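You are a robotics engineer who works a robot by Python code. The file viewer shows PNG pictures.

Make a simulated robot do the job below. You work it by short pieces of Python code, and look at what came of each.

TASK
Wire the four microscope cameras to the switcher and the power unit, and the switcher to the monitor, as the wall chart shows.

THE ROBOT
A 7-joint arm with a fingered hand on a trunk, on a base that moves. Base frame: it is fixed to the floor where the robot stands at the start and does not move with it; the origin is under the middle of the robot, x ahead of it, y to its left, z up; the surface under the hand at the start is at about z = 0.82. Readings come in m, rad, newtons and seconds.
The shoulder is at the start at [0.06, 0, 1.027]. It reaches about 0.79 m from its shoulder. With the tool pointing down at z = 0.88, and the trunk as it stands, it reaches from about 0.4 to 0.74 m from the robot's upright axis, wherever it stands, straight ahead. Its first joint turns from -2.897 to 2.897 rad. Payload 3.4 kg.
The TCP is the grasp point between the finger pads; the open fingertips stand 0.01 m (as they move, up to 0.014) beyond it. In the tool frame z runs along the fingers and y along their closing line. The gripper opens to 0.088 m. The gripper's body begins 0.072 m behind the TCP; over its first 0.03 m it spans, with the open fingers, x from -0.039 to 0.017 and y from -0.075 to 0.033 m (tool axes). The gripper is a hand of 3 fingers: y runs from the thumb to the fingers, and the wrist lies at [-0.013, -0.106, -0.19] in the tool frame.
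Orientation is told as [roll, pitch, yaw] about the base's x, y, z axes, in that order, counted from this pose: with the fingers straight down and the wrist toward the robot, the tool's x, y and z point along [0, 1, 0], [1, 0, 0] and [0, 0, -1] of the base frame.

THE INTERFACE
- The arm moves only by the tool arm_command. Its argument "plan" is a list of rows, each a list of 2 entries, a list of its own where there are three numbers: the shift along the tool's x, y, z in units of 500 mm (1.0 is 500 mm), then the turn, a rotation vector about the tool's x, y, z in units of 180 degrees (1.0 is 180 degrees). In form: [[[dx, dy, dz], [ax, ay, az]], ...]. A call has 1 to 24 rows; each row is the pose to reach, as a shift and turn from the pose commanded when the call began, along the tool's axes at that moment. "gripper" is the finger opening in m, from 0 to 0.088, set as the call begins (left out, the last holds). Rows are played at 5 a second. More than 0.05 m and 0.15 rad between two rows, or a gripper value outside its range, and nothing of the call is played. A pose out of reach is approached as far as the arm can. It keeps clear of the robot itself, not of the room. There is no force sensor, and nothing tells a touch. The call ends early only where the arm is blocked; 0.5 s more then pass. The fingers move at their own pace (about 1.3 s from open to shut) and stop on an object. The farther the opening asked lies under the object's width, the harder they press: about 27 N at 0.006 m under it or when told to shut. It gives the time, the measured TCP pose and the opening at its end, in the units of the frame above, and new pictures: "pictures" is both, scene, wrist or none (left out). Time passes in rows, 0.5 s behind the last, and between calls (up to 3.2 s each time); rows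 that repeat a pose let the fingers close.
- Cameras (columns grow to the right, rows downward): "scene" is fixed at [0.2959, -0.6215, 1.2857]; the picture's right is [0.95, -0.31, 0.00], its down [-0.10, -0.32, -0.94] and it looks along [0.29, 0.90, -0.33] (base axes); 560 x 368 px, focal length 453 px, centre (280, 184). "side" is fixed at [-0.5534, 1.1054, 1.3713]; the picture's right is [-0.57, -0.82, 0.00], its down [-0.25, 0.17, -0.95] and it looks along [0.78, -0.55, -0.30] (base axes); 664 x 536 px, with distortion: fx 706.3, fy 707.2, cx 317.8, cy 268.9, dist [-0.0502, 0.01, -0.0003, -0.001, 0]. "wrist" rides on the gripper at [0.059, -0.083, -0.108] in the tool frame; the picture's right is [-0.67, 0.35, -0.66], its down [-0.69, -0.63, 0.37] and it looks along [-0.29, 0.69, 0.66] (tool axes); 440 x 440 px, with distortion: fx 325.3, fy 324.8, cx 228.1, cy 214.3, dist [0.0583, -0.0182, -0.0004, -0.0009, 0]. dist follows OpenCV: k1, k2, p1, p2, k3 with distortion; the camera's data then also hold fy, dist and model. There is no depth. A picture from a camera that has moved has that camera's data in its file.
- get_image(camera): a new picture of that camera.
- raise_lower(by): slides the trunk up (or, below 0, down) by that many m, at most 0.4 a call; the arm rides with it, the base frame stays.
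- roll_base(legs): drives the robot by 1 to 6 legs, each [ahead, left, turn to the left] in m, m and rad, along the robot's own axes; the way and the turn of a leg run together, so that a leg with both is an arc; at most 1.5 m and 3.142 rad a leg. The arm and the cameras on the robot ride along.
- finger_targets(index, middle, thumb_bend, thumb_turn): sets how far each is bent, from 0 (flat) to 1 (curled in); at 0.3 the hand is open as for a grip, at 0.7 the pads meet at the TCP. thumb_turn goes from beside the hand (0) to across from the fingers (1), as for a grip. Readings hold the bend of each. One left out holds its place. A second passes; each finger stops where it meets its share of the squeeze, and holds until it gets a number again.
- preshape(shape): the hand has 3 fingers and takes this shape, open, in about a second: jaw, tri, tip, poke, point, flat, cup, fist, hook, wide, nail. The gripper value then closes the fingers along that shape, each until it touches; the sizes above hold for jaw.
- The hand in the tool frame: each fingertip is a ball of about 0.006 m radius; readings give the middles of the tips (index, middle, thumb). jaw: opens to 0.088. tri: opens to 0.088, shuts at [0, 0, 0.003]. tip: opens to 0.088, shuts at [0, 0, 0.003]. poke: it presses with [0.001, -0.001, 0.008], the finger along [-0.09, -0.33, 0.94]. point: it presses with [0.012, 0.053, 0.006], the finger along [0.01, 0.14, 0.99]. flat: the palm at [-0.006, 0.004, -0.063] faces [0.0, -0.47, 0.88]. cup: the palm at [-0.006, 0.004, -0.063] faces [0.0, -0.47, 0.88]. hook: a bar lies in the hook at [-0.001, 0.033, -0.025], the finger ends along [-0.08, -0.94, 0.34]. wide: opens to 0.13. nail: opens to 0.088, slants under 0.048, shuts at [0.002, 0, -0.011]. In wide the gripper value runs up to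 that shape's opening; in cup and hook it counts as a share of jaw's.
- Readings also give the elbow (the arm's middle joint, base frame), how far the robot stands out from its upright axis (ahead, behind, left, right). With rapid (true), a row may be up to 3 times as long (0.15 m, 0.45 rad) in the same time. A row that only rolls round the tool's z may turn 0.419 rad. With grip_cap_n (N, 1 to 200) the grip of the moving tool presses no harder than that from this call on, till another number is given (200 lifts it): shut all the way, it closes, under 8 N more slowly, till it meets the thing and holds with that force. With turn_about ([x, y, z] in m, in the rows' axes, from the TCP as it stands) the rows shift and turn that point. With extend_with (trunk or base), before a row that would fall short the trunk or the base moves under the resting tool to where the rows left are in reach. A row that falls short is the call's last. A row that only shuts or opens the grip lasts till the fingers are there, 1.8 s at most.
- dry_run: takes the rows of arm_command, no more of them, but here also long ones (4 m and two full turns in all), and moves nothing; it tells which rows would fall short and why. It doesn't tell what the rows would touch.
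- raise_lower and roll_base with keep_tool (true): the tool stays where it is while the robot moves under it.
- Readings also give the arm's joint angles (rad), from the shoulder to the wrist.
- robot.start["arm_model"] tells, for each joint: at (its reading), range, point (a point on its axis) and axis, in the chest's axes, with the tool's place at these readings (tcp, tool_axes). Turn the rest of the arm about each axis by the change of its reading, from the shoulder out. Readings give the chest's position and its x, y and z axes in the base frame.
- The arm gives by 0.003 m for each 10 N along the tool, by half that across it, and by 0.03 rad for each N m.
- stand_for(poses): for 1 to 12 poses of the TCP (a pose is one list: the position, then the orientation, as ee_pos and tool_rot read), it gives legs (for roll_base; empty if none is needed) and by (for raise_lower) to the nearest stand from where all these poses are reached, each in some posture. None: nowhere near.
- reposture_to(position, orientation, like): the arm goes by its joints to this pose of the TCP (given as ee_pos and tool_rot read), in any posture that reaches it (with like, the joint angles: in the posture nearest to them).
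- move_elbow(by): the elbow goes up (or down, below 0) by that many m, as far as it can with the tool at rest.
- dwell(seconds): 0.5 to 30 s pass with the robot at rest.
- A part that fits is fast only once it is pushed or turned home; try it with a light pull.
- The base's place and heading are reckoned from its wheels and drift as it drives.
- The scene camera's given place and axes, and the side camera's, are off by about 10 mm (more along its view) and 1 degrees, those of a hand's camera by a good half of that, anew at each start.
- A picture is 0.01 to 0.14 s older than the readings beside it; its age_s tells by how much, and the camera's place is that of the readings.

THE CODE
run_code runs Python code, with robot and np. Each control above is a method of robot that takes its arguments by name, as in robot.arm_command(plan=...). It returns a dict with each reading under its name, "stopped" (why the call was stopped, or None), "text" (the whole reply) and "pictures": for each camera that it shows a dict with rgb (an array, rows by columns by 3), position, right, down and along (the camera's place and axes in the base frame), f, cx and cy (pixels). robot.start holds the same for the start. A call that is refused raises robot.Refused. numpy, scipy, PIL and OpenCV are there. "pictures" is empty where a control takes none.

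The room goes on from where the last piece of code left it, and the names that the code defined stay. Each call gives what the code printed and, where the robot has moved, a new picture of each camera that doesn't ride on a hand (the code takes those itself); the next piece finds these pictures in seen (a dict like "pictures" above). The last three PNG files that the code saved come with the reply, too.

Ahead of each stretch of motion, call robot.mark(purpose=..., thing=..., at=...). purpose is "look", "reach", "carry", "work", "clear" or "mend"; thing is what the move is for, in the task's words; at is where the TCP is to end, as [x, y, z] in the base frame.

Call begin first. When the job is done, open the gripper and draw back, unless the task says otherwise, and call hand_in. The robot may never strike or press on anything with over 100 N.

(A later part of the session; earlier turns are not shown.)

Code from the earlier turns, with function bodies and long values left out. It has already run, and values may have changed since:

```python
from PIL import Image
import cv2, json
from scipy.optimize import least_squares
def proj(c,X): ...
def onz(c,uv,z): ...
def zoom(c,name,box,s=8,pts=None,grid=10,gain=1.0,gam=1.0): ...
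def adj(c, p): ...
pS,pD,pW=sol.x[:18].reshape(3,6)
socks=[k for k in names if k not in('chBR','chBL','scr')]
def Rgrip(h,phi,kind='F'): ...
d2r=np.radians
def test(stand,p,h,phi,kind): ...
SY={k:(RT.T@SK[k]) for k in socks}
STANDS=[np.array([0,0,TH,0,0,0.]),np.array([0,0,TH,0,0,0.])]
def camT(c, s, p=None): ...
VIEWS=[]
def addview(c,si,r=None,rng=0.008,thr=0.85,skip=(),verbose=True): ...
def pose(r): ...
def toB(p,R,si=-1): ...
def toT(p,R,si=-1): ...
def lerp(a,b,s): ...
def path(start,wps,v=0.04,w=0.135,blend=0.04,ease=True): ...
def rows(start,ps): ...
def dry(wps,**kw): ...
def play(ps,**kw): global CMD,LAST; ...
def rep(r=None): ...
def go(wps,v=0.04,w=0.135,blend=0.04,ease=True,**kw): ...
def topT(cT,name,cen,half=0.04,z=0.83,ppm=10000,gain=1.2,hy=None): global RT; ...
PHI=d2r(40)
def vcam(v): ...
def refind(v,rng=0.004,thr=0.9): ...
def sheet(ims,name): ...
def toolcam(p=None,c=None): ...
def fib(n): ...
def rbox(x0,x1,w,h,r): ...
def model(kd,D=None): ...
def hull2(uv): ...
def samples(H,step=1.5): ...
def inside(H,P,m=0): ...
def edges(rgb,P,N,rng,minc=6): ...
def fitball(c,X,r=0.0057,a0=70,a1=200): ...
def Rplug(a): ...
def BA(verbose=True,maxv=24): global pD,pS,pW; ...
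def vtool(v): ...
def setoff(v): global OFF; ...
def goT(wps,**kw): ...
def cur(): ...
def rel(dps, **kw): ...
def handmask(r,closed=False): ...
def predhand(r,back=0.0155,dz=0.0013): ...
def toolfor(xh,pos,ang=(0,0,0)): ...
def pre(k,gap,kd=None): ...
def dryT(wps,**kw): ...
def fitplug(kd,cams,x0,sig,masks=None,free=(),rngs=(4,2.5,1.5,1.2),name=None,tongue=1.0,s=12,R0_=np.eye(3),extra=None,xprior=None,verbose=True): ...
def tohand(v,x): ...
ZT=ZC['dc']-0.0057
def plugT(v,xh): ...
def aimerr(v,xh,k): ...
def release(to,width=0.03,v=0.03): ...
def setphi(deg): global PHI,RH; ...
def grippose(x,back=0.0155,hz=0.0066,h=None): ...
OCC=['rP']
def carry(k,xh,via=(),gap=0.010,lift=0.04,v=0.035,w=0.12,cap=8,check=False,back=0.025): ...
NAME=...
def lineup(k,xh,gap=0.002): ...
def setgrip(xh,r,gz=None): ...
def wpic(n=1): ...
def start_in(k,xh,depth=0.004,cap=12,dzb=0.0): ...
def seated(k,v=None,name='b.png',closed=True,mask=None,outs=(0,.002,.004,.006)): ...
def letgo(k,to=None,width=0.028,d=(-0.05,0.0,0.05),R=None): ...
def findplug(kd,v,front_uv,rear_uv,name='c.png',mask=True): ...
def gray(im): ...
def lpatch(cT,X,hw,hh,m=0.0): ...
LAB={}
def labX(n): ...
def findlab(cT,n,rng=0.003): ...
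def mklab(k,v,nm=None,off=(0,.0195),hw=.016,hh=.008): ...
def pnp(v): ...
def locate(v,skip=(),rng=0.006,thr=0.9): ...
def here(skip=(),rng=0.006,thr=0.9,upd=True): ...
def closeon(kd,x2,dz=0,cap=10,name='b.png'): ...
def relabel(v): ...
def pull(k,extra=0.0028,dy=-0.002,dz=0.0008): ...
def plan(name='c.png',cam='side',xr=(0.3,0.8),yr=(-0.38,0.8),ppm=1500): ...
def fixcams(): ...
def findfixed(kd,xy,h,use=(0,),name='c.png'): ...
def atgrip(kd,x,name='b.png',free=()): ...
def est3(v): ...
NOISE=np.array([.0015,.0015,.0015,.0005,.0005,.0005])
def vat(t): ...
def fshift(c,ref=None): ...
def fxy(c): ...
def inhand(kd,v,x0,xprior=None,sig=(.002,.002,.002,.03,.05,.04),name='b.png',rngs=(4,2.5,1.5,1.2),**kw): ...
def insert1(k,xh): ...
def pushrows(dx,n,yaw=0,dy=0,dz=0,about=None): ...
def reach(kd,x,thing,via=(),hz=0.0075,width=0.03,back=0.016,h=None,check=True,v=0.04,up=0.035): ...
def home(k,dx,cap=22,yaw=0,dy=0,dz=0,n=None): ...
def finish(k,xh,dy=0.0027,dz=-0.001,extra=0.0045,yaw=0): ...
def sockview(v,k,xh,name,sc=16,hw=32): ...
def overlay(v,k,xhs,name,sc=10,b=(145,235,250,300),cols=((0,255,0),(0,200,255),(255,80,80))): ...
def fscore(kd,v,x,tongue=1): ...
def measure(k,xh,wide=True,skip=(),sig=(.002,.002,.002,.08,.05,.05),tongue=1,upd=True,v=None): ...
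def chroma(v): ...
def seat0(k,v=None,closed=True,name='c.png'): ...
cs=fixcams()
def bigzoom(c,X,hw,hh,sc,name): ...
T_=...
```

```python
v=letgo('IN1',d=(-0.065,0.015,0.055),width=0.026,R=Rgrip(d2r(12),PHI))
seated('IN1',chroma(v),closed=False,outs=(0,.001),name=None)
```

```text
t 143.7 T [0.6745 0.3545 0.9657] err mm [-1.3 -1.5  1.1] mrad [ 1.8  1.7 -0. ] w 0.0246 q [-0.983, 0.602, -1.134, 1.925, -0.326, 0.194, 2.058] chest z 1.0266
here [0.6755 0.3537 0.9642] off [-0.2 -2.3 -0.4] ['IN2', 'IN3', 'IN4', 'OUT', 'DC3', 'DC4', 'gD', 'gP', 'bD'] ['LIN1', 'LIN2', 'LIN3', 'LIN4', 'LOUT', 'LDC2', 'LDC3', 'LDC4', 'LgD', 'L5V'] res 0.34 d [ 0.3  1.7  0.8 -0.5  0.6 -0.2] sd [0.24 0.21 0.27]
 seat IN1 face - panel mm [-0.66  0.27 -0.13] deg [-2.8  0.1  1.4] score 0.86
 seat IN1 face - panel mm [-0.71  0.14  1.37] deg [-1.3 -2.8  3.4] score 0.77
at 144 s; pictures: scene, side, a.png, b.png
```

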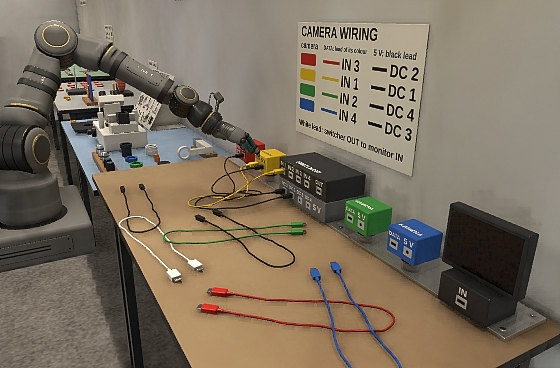

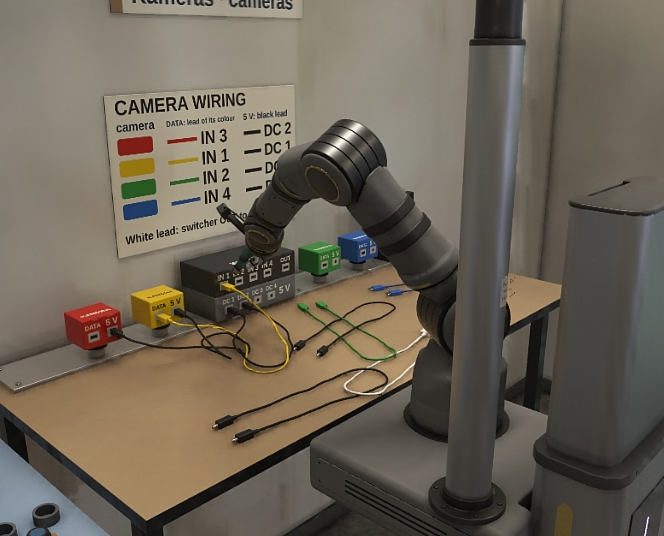

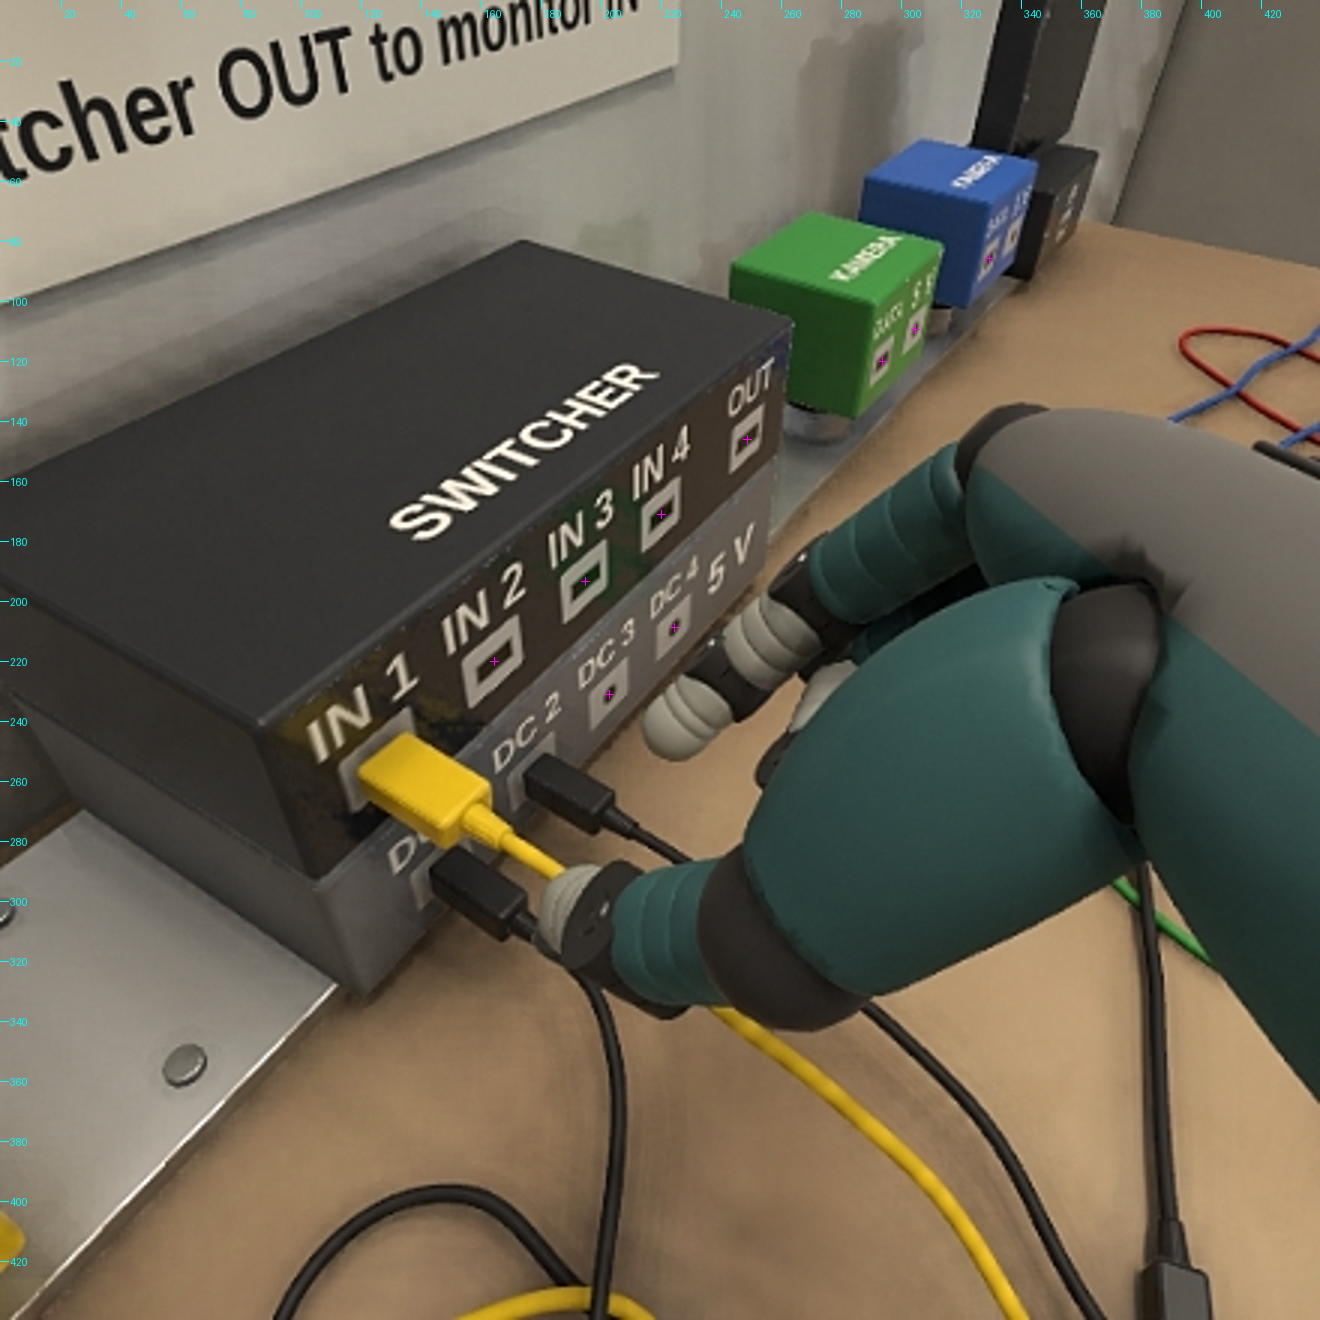

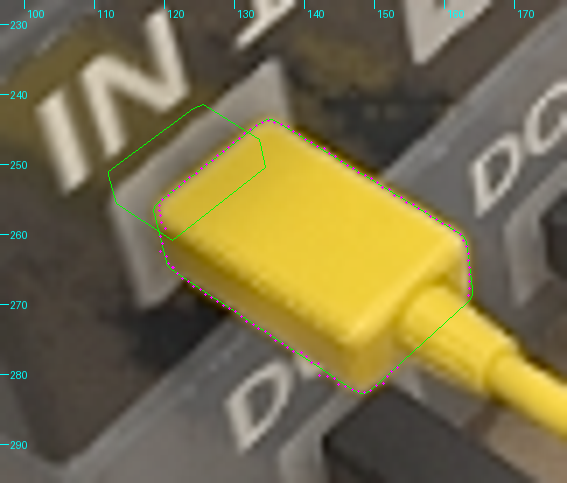

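```python
pT=cur()[0]+[0.012,-0.296,0]
robot.mark(purpose='reach',thing='black lead for the blue camera',at=toB(pT,np.eye(3))[0].tolist())
r=robot.roll_base(legs=[[0.012,-0.296,0.0]]);print(r['text'])
STANDS.append(STANDS[-1].copy());CMD=pose(r);LAST=r;OFF=(np.zeros(3),np.eye(3))
v=addview(wpic(),len(STANDS)-1,r,rng=0.015,skip=OCC)
zoom(v['c'],'a.png',(0,0,440,440),3,pts=list(v['o'].values()),grid=20)
```

```text
time_s: 145.8
ee_pos: [0.6639, 0.1855, 0.9658]
tool_rot: [0.729, 0.0, -1.179]
width: 0.0246
shape: tip
bend: [0.57, 0.93, 0.58, 1.0]
fingertips: [[0.0005, 0.0186, 0.0042], [-0.0065, -0.0036, -0.0409], [0.0001, -0.0191, 0.0026]]
joint angles: [-0.984, 0.602, -1.134, 1.925, -0.326, 0.195, 2.058]
elbow: [0.2212, 0.2797, 1.2344]
trunk travel left (down, up): [-0.5, 0.09]
robot x, y, heading: [0.0687, 0.1349, 0.181]
stands out: [0.608, 0.245, 0.261, 0.265]
chest position: [0.0707, 0.1362, 1.0259]
chest axes: [[0.9834, 0.1813, 0.0002], [-0.1813, 0.9834, -0.0012], [-0.0004, 0.0012, 1.0]]
gD q0.99 dy-5.4 dz-3.0 px/mm 0.65 | gP q0.99 dy-6.2 dz-3.3 px/mm 0.56 | bD q0.99 dy-8.8 dz-3.9 px/mm 0.36 | bP q0.98 dy-10.1 dz-4.1 px/mm 0.31 | MON q0.93 dy-13.5 dz-5.9 px/mm 0.18 |
at 146 s; pictures: scene, side, a.png
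```

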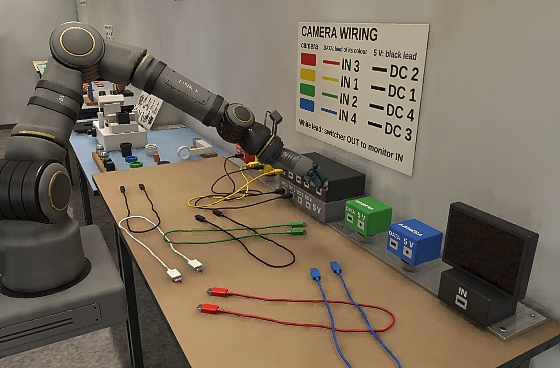

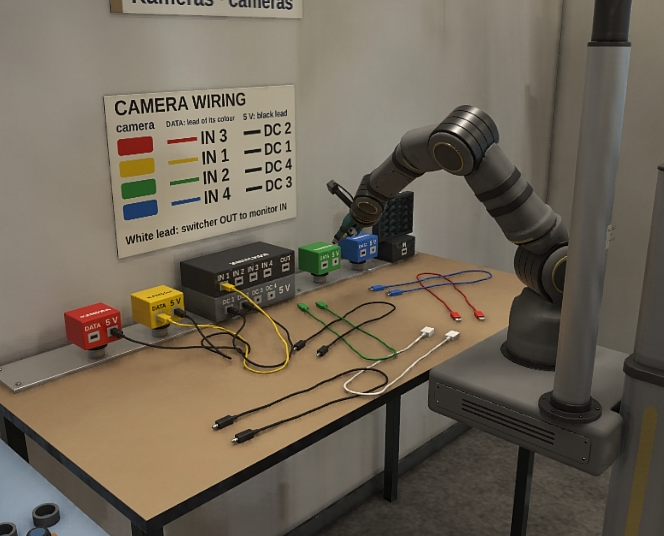

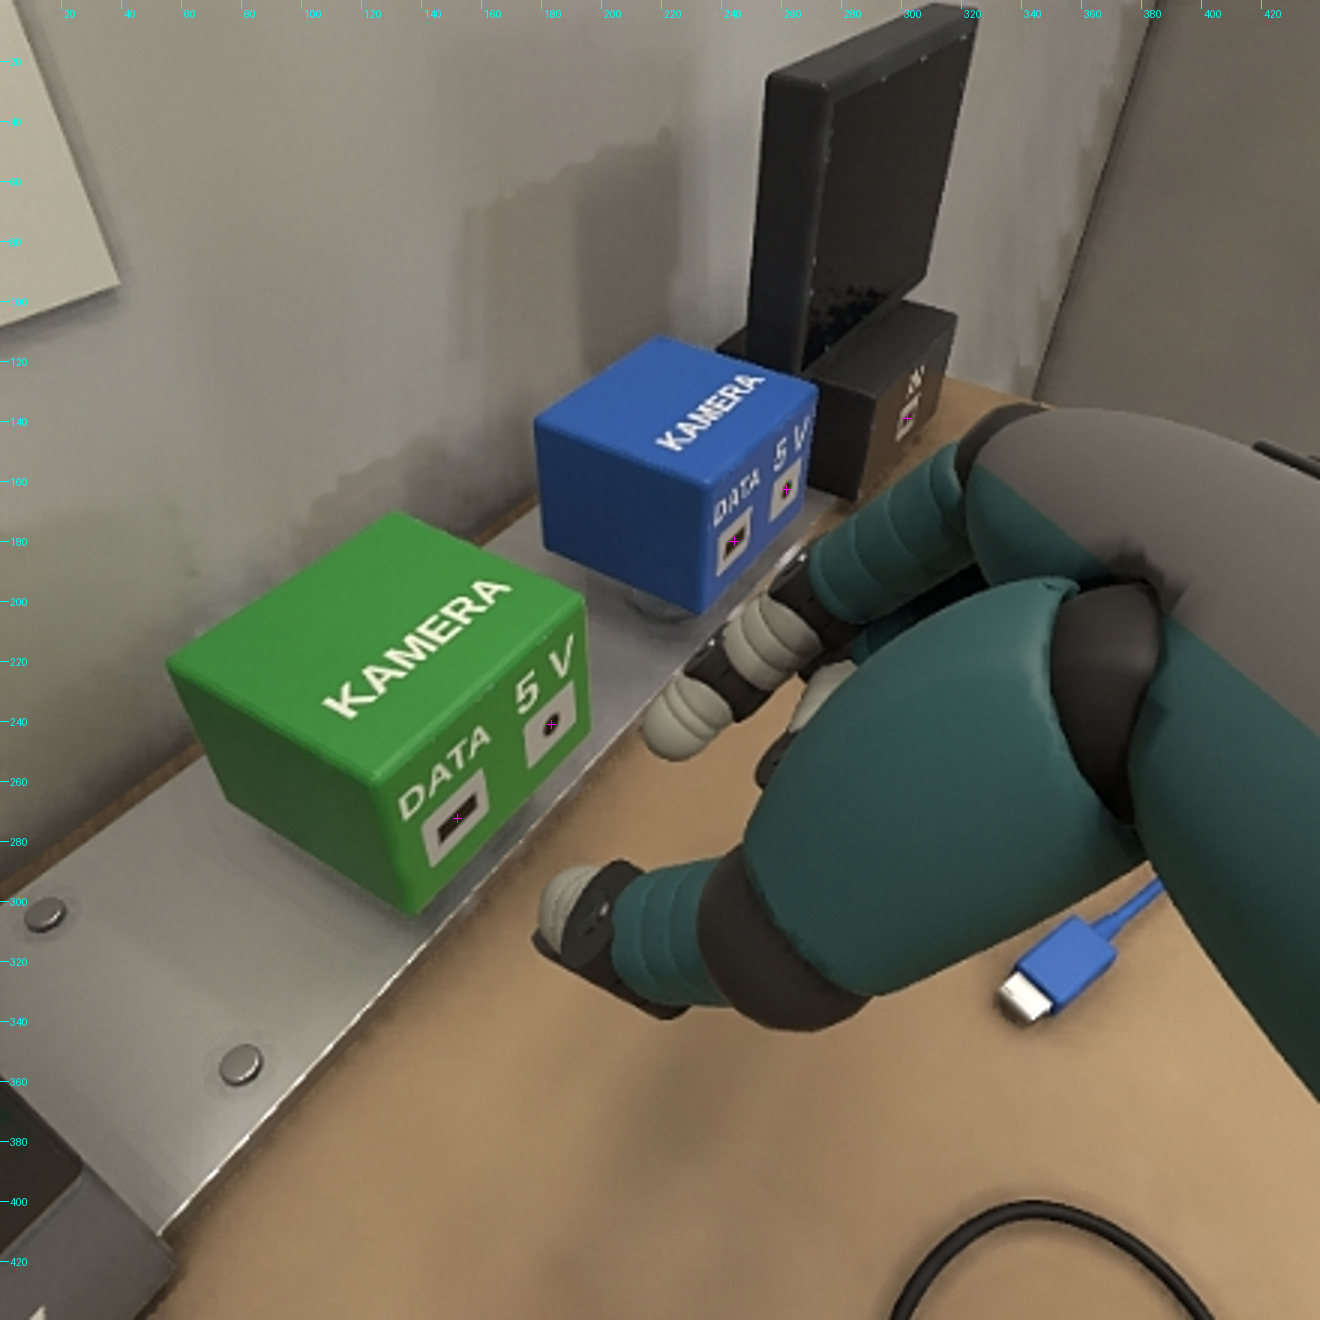

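```python
import copy,time
BK=copy.deepcopy((pS,pD,pW,SY,STANDS))
def fitstand(vs,verbose=True):
    s0=STANDS[-1].copy()
    def res(x):
        s=s0.copy();s[:3]=x[:3];r=[(x[:3]-s0[:3])/[.02,.02,.02]]
        for i,v in enumerate(vs):
            d=x[3+6*i:9+6*i];ks=list(v['o']);ls=list(v.get('l',{}))
            X=np.array([SY[k] for k in ks]+[labX(n) for n in ls]);U=np.array([v['o'][k] for k in ks]+[v['l'][n] for n in ls])
            r+=[((proj(camT(adj(v['c'],d),s),X)-U)/.15).ravel(),d/NOISE]
        return np.concatenate(r)
    sol=least_squares(res,np.r_[s0[:3],np.zeros(6*len(vs))],x_scale=.001,loss='soft_l1',f_scale=2.5)
    STANDS[-1][:3]=sol.x[:3]
    for i,v in enumerate(vs): v['d']=sol.x[3+6*i:9+6*i]
    print('stand',STANDS[-1],'sd',np.sqrt(np.diag(np.linalg.inv(sol.jac.T@sol.jac)))[:3]*1e3,'max res',abs(sol.fun[3:]).max(),[(v['d']*1e3).round(1) for v in vs][-3:])
fitstand([v]);v=addview(v['c'],len(STANDS)-1,r,rng=0.003,skip=OCC);VIEWS.pop(-2)
t0=time.time();BA();print(time.time()-t0)
print({k:((SY[k]-BK[3][k])*1e3).round(2)[1:].tolist() for k in socks});print(pW-BK[2],NOISE)
print('base T',toT(np.r_[LAST['robot x, y, heading'][:2],0],np.eye(3))[0]); print({n:(L['k'],round(L['res'],2)) for n,L in LAB.items()})
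```

```text
stand [-0.0014  0.0002  0.1813 -0.     -0.0001  0.    ] sd [0.7342 1.263  1.7691] max res 1.250332449738115 [array([ 0.4,  0.6, -0.7, -0. ,  0.2,  0.2])]
gD q0.99 dy0.3 dz0.5 px/mm 0.64 | gP q0.99 dy0.3 dz0.4 px/mm 0.54 | bD q0.99 dy0.2 dz0.4 px/mm 0.35 | bP q0.98 dy0.1 dz0.4 px/mm 0.30 | MON q0.93 dy1.0 dz0.2 px/mm 0.18 | 
cost 63.0 n 571 pW [ 3.8408  1.9596 15.3332  3.5835  3.7187 -2.6055] sd [0.6894 0.9114 0.9028 0.3531 0.3536 0.8121]
stand [-0.0016  0.001   0.1797  0.      0.0001 -0.    ] sd [0.8426 1.4743 2.0154 0.1953 0.4803 0.4994]
z 0.8821557275378751 0.9051384061746068 0.8501203706401557 sd 0.7540255098291261
5 [ 0.48  1.07  0.5   0.15 -0.52 -0.22] 0.07
3 [ 0.65  0.2   0.33 -0.13 -0.38 -0.16] 0.05
3 [ 0.64 -0.29 -0.08 -0.22 -0.23 -0.1 ] 0.02
4 [ 0.82 -1.18  0.14 -0.75 -0.83  0.17] 0.08
9 [ 0.02  1.31  0.49 -0.26  0.38 -0.27] 0.08
5 [ 0.41  0.56 -0.58 -0.01  0.17  0.16] 0.1
22.80183482170105
{'rD': [-0.04, -0.14], 'rP': [-0.04, -0.15], 'yD': [-0.05, -0.15], 'yP': [-0.05, -0.16], 'IN1': [-0.07, -0.17], 'IN2': [-0.02, -0.16], 'IN3': [0.0, -0.17], 'IN4': [-0.01, -0.18], 'OUT': [-0.05, -0.17], 'DC1': [0.01, -0.16], 'DC2': [0.01, -0.16], 'DC3': [0.02, -0.18], 'DC4': [0.01, -0.16], 'gD': [0.13, -0.19], 'gP': [0.13, -0.14], 'bD': [0.1, -0.14], 'bP': [0.09, -0.12], 'MON': [0.36, -0.19]}
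[ 0.0003  0.001   0.0014 -0.      0.0002  0.0004] [0.0015 0.0015 0.0015 0.0005 0.0005 0.0005]
base T [ 0.093   0.1191 -0.    ]
{'LrD': ('rD', np.float64(0.68)), 'LrP': ('rP', np.float64(1.33)), 'LyD': ('yD', np.float64(0.72)), 'LyP': ('yP', np.float64(0.59)), 'LIN1': ('IN1', np.float64(1.76)), 'LIN2': ('IN2', np.float64(1.91)), 'LIN3': ('IN3', np.float64(1.18)), 'LIN4': ('IN4', np.float64(0.79)), 'LOUT': ('OUT', np.float64(0.5)), 'LDC1': ('DC1', np.float64(1.3)), 'LDC2': ('DC2', np.float64(0.96)), 'LDC3': ('DC3', np.float64(0.7)), 'LDC4': ('DC4', np.float64(0.45)), 'LgD': ('gD', np.float64(0.42)), 'LgP': ('gP', np.float64(0.41)), 'LbD': ('bD', np.float64(0.37)), 'LbP': ('bP', np.float64(0.35)), 'LMON': ('MON', np.float64(0.28)), 'L5V': ('DC4', np.float64(0.45))}
at 146 s; pictures: none, as the robot has not moved
```

```python
v=here(skip=OCC);relabel(v)
xD1=findfixed('dc',(0.555,0.328),106,use=(0,1),name='a.png');xD2=findfixed('dc',(0.502,0.322),108,use=(0,1),name='b.png')
plan('c.png','side',(0.42,0.78),(-0.1,0.45),2200)
```

```text
here [0.6876 0.0615 0.9645] off [-0.1 -1.1 -1.2] ['gD', 'gP', 'bD', 'bP', 'MON'] ['LgD', 'LgP', 'LbD', 'LbP', 'LMON'] res 0.17 d [ 0.1  0.5 -0.9 -0.   0.1  0.1] sd [0.27 0.27 0.28]
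new LgD new LgP plug [0.5527 0.3338 0.8264] deg [106.3  -0.   -0. ] {} sd [0.64 0.76 0.18] [2.  0.1 0.1] n 51 med px 0.11
plug [0.5018 0.3226 0.8264] deg [107.6  -0.    0. ] {} sd [0.51 0.66 0.18] [1.8 0.1 0.1] n 55 med px 0.13
at 146 s; pictures: a.png, b.png, c.png
```

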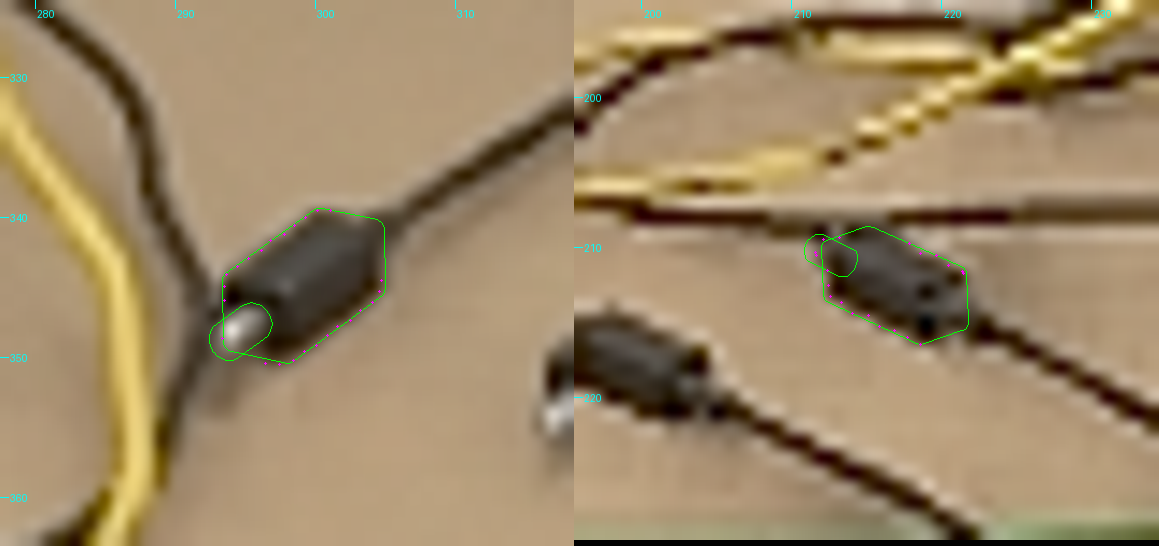

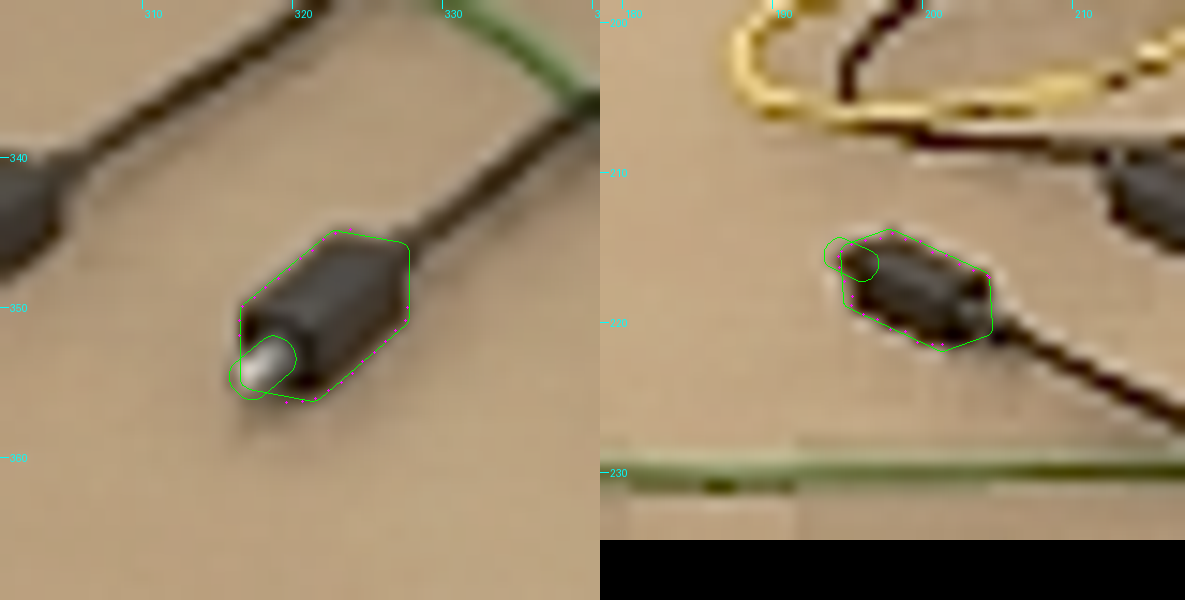

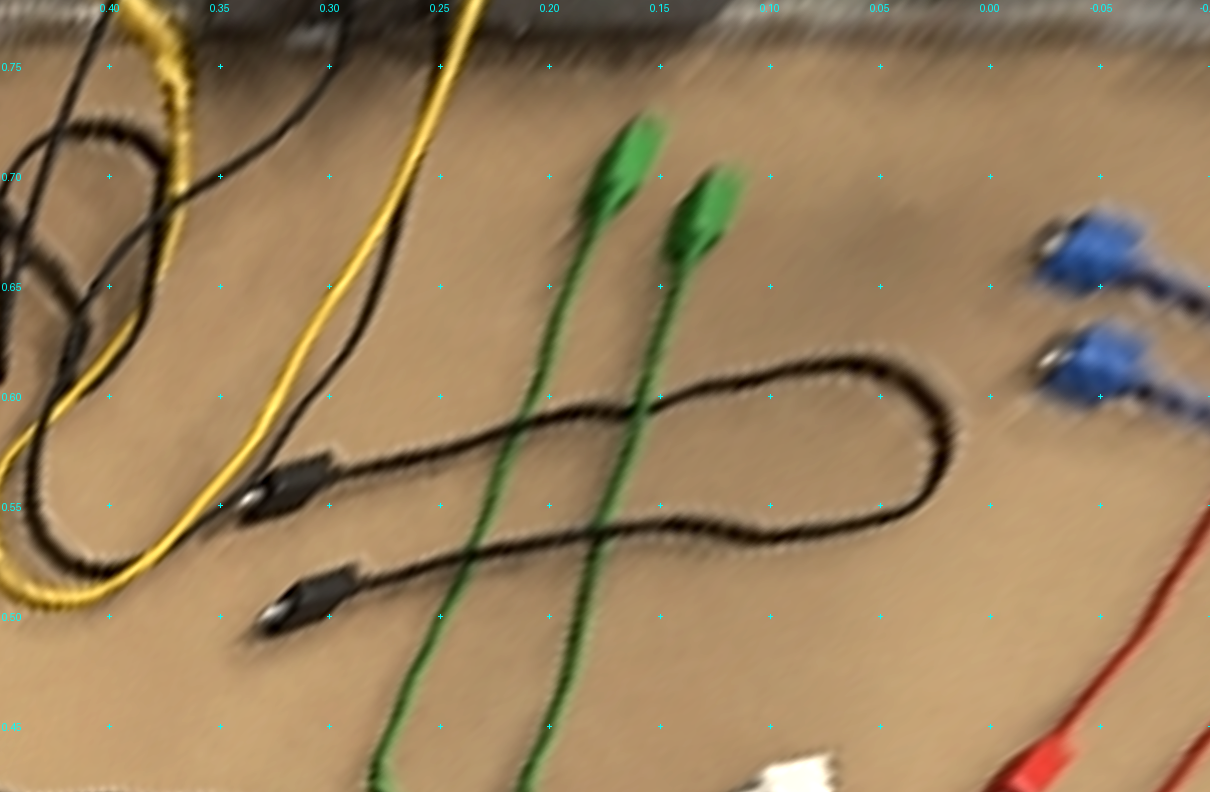

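```python
G=grippose(xD1,0.018,0.0078,d2r(100))
via=[(np.array([0.60,0.22,0.93]),Rgrip(d2r(65),PHI))]
wps=via+[(G[0]+[0,0,0.035]-0.012*G[1][:,2],G[1]),G]
ps=path(CMD,[toB(*x) for x in wps]);print(len(ps));d=robot.dry_run(plan=rows(CMD,ps));print(d)
```

```text
14
{'stopped': None, 'text': 'every row is in reach\nfingertips at the last pose, as now bent (base frame): [[0.508, 0.419, 0.827], [0.499, 0.378, 0.855], [0.473, 0.404, 0.828]]', 'every row is in reach': '', 'fingertips at the last pose, as now bent (base frame)': [[0.508, 0.419, 0.827], [0.499, 0.378, 0.855], [0.473, 0.404, 0.828]], 'pictures': {}}
at 146 s; pictures: scene, side
```

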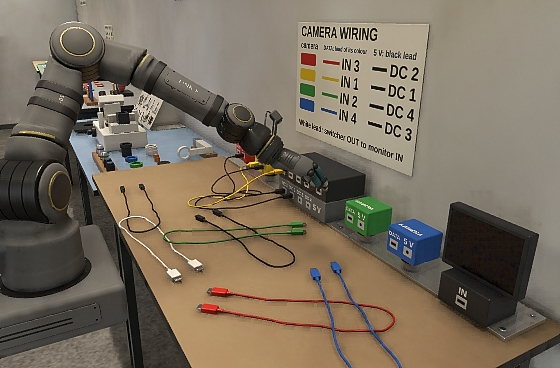

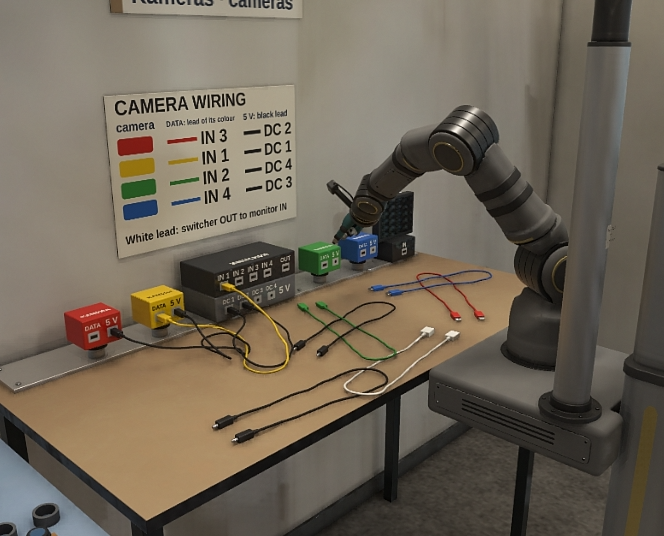

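```python
def over(kd,x,thing,via=(),hz=0.0075,width=0.03,back=0.016,h=None,v=0.04,up=0.022,check=True,name='b.png'):
    G=grippose(x,back,hz,h);P=(G[0]+[0,0,up]-0.008*G[1][:,2],G[1])
    if check: dryT(list(via)+[P,G])
    robot.mark(purpose='reach',thing=thing,at=toB(*G)[0].tolist())
    r=goT(list(via)+[P],v=v,gripper=width)
    w=here(skip=OCC);zoom(w['c'],'a.png',(0,0,440,440),2.5,pts=list(w['o'].values()),grid=20)
    return fitplug(kd,[vcam(w)],x[:6],[.003,.003,.0002,.1,.002,.002],[handmask(LAST)],name=name,rngs=(7,5,3,1.5,1.2))[0]
def down(kd,x,hz=0.0075,back=0.016,h=None,side=0.0):
    G=grippose(x,back,hz,h);G=(G[0]+side*Rplug(x[3:6])[:,1],G[1]);T1=toB(G[0]-OFF[0],OFF[1].T@G[1])
    r=play([lerp(CMD,T1,s) for s in(0.45,0.85,1.0)]);rep();return atgrip(kd,x)
x1=over('dc',xD1,'black lead for the blue camera, first plug',via=via,width=0.023,back=0.018,h=d2r(100),check=False)
```

```text
t 148.8 T [0.5577 0.3113 0.8571] err mm [-1.5  0.7 -2.4] mrad [3.3 2.1 1.5] w 0.0226 q [-0.85, 0.62, -0.789, 2.187, -1.091, -0.977, 1.766] chest z 1.0264
here [0.5587 0.3097 0.8572] off [-0.5 -0.9 -2.3] ['IN2', 'DC3'] ['LyP', 'LDC1', 'LDC2'] res 0.18 d [-0.1 -0.9 -1.4 -1.4 -0.2 -0.1] sd [0.44 0.32 0.27]
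plug [0.5541 0.3331 0.8264] deg [105.8   0.    0. ] {} sd [0.11 0.12 0.2 ] [0.4 0.1 0.1] n 94 med px 0.13
at 149 s; pictures: scene, side, a.png, b.png
```

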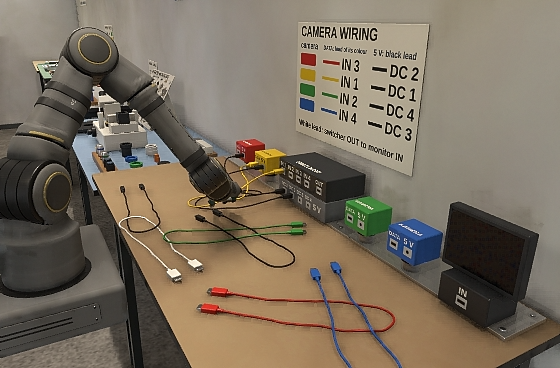

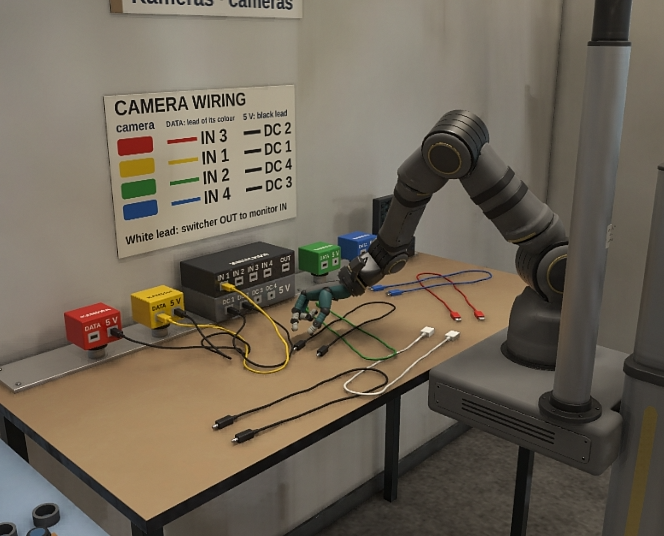

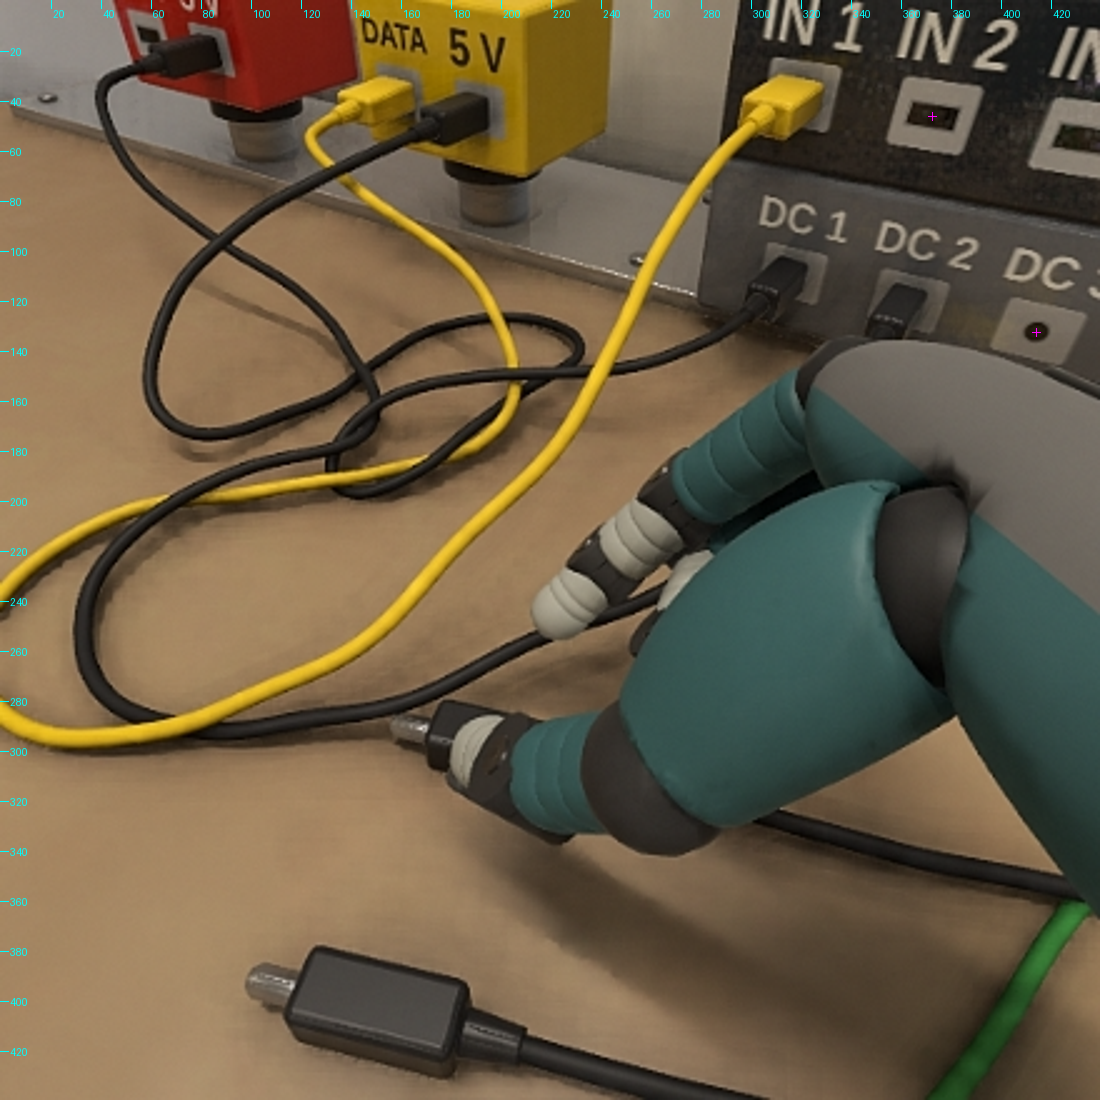

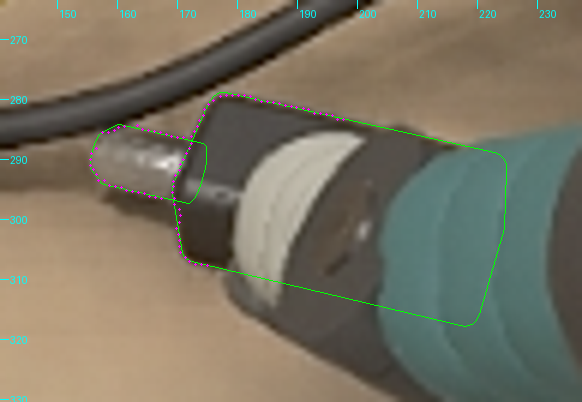

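```python
w=VIEWS[-1];c=vcam(w)
L=onz(c,[(160,282),(178,275),(195,266),(212,256),(245,245),(262,238)],ZT+0.002)
print(((L-x1[:3])@Rplug(x1[3:6])*1e3).round(1))
xD2=fitplug('dc',[c],xD2[:6],[.003,.003,.0002,.1,.002,.002],name='c.png',rngs=(7,5,3,1.5,1.2))[0]
x2=down('dc',x1,hz=0.0075,back=0.018,h=d2r(100),side=0.001)
```

```text
[[ 10.8  -6.8  -3.7]
 [  2.8 -13.9  -3.7]
 [ -4.6 -22.6  -3.7]
 [-12.1 -32.5  -3.7]
 [-29.7 -46.6  -3.7]
 [-39.1 -55.5  -3.7]]
plug [0.5031 0.3212 0.8271] deg [107.2   0.1   0.2] {} sd [0.04 0.07 0.17] [0.1 0.1 0.1] n 238 med px 0.27
t 149.8 T [0.559  0.3134 0.8316] err mm [ 0.1 -1.2 -1. ] mrad [-1.6  4.8  2.6] w 0.0226 q [-0.82, 0.705, -0.735, 2.164, -1.014, -0.997, 1.716] chest z 1.0264
here [0.5585 0.3133 0.8317] off [-0.4 -1.2 -0.9] [] ['LDC1', 'LDC2'] res 0.05 d [ 0.2 -1.4 -0.9 -0.7 -0.2  0.1] sd [0.43 0.37 0.45]
plug [0.5533 0.3332 0.8266] deg [105.6   0.    0. ] {} sd [0.12 0.12 0.19] [0.3 0.1 0.1] n 143 med px 0.16
balls in plug frame [[-18.9, -16.7, 1.6], [-17.4, 18.5, 4.1]] height [ 7.5 10. ]
 z by size - rest z, mm 1.19
at 150 s; pictures: scene, side, c.png, b.png
```

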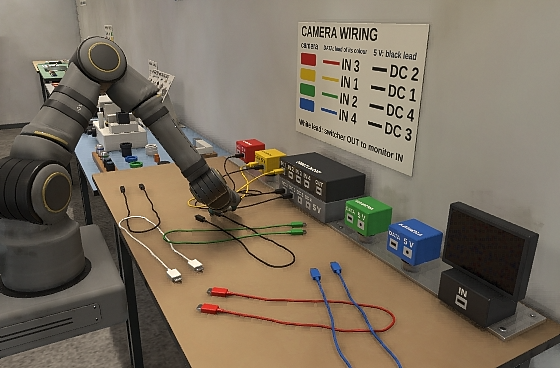

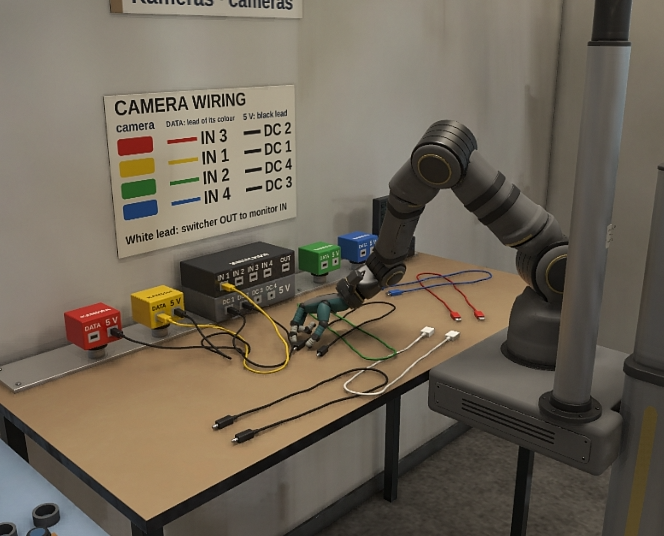

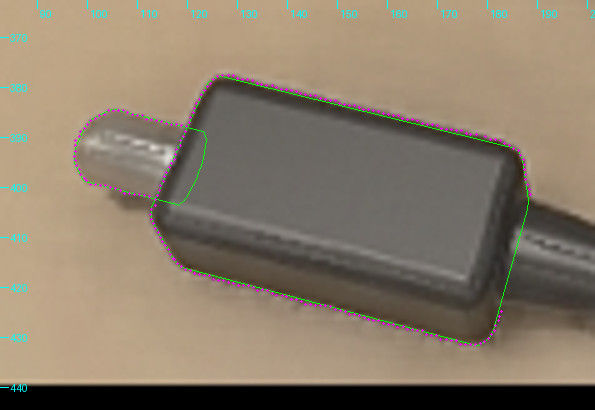

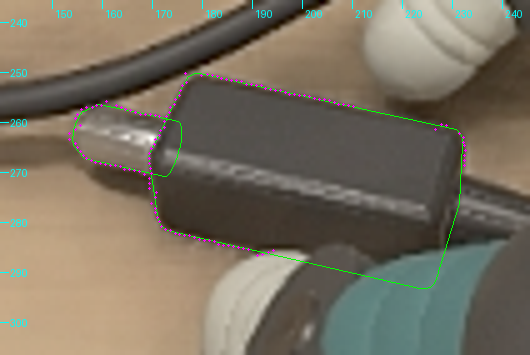

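```python
xh=closeon('dc',x2,-0.0004,cap=10)
OFF=(np.array([-.0005,-.0015,-.001]),np.eye(3))
xc=xh.copy();xc[3]=d2r(1);xc[4]=0
via=[(np.array([0.64,0.255,0.885]),Rgrip(d2r(45),PHI))]
carry('DC3',xc,via,check=True,lift=0.04,back=0.025)
```

```text
t 151.3 T [0.5588 0.3142 0.8301] err mm [-0.1 -0.4 -2.1] mrad [-1.6  4.8  2.6] w 0.0066 q [-0.819, 0.709, -0.733, 2.162, -1.012, -0.998, 1.714] chest z 1.0264
[[0.0014, 0.0069, 0.0033], [-0.007, -0.0029, -0.0444], [-0.0004, -0.012, 0.0019]] [ 6.9  0.  -0.5]
here [0.5578 0.3132 0.8308] off [-0.4 -1.2 -0.9] [] ['LDC1', 'LDC2'] res 0.09 d [ 0.2 -1.5 -0.9 -0.6 -0.2  0.2] sd [0.43 0.37 0.46]
plug [0.5502 0.3324 0.8267] deg [105.4   0.3   1. ] {} sd [0.1  0.1  0.15] [0.5 0.5 1.3] n 113 med px 0.22
 in hand [ 0.0123 -0.0042  0.0166] [5.4 0.1 0.8] balls [[-18.0, -9.4, 2.7], [-18.5, 9.7, 2.3]] {'g': array([-0.0183,  0.    ,  0.0025]), 'z': np.float64(0.0026103637955947143)}
17 every row is in reach
fingertips at the last pose, as now bent (base frame): [[0.668, 0.364, 0.853], [0.629, 0.369, 0.882], [0.663, 0.383, 0.852]]
at 151 s; pictures: scene, side, b.png
```

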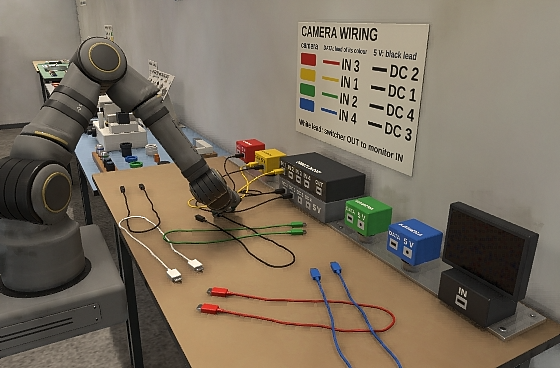

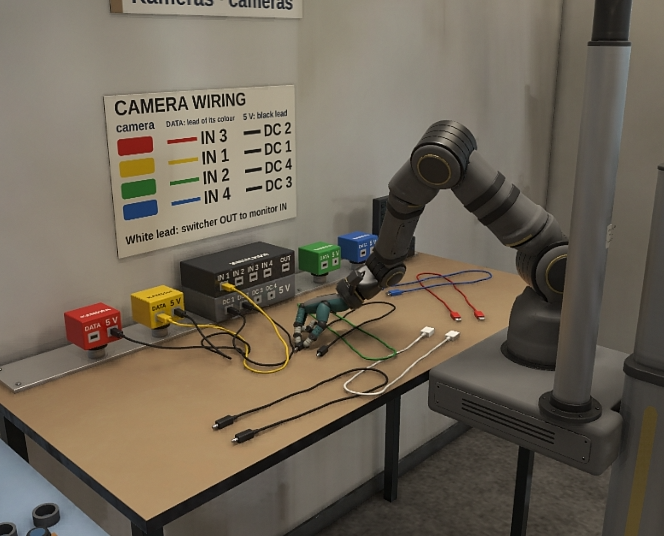

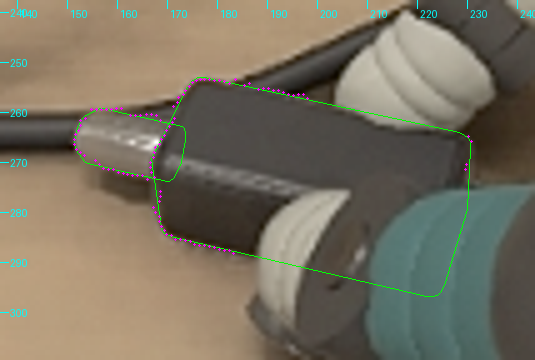

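```python
def carry(k,xh,via=(),gap=0.010,lift=0.04,v=0.035,w=0.12,cap=10,check=False,back=0.025,first=(-0.005,0)):
    T1=toolfor(xh,pre(k,gap));c0=cur()
    wps=[(c0[0]+[first[0],first[1],lift],lerp(c0,(list(via)+[T1])[0],0.05)[1])]+list(via)+[(T1[0]+[-back,0,0.004],T1[1]),T1]
    if check: return dryT(wps,v=v,w=w)
    robot.mark(purpose='carry',thing=NAME[k],at=toB(*T1)[0].tolist())
    r=goT(wps,v=v,w=w,grip_cap_n=cap);print(r['fingertips'],np.degrees(predhand(r)[3:]).round(1));return r
xc[3]=d2r(3)
r=carry('DC3',xc,via,lift=0.04,first=(0.003,-0.012))
xh=measure('DC3',xh);relabel(VIEWS[-1])
```

```text
t 155.2 T [0.7212 0.2464 0.8532] err mm [ 0.4 -0.1 -2.1] mrad [ 0.3  2.8 -6.5] w 0.0067 q [-1.143, 1.361, -1.18, 1.279, 0.253, 0.831, 2.374] chest z 1.0261
[[0.0014, 0.0069, 0.0033], [-0.0068, -0.0023, -0.0489], [-0.0004, -0.012, 0.0019]] [ 6.9  0.  -0.5]
here [0.7212 0.2448 0.8533] off [ 0.4 -1.7 -2. ] ['IN3', 'IN4', 'OUT', 'DC3', 'DC4', 'gD'] ['LIN3', 'LIN4', 'LOUT', 'LDC2', 'LDC3', 'LDC4', 'L5V'] res 0.58 d [-1.6 -0.9  0.4  0.1  0.   0.4] sd [0.1  0.08 0.08]
 scores [0.79 0.79 0.79]
plug [ 0.013  -0.0042  0.0163] deg [ 5.  -1.5  0.3] {} sd [0.11 0.15 0.22] [0.5 0.7 1.2] n 123 med px 0.11
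 balls in plug [[-18.1, -9.5, 2.4], [-18.7, 9.5, 2.2]] y img -2.48 read -2.55 [0.97 0.97] prior res [-0.01]
 tip - socket mm [-8.9   0.03 -0.14] plug deg [ 1.8 -1.3 -0.5]
new LIN3 new LIN4 new LOUT new LDC3 new LDC4 new L5V
at 155 s; pictures: scene, side, b.png, a.png
```

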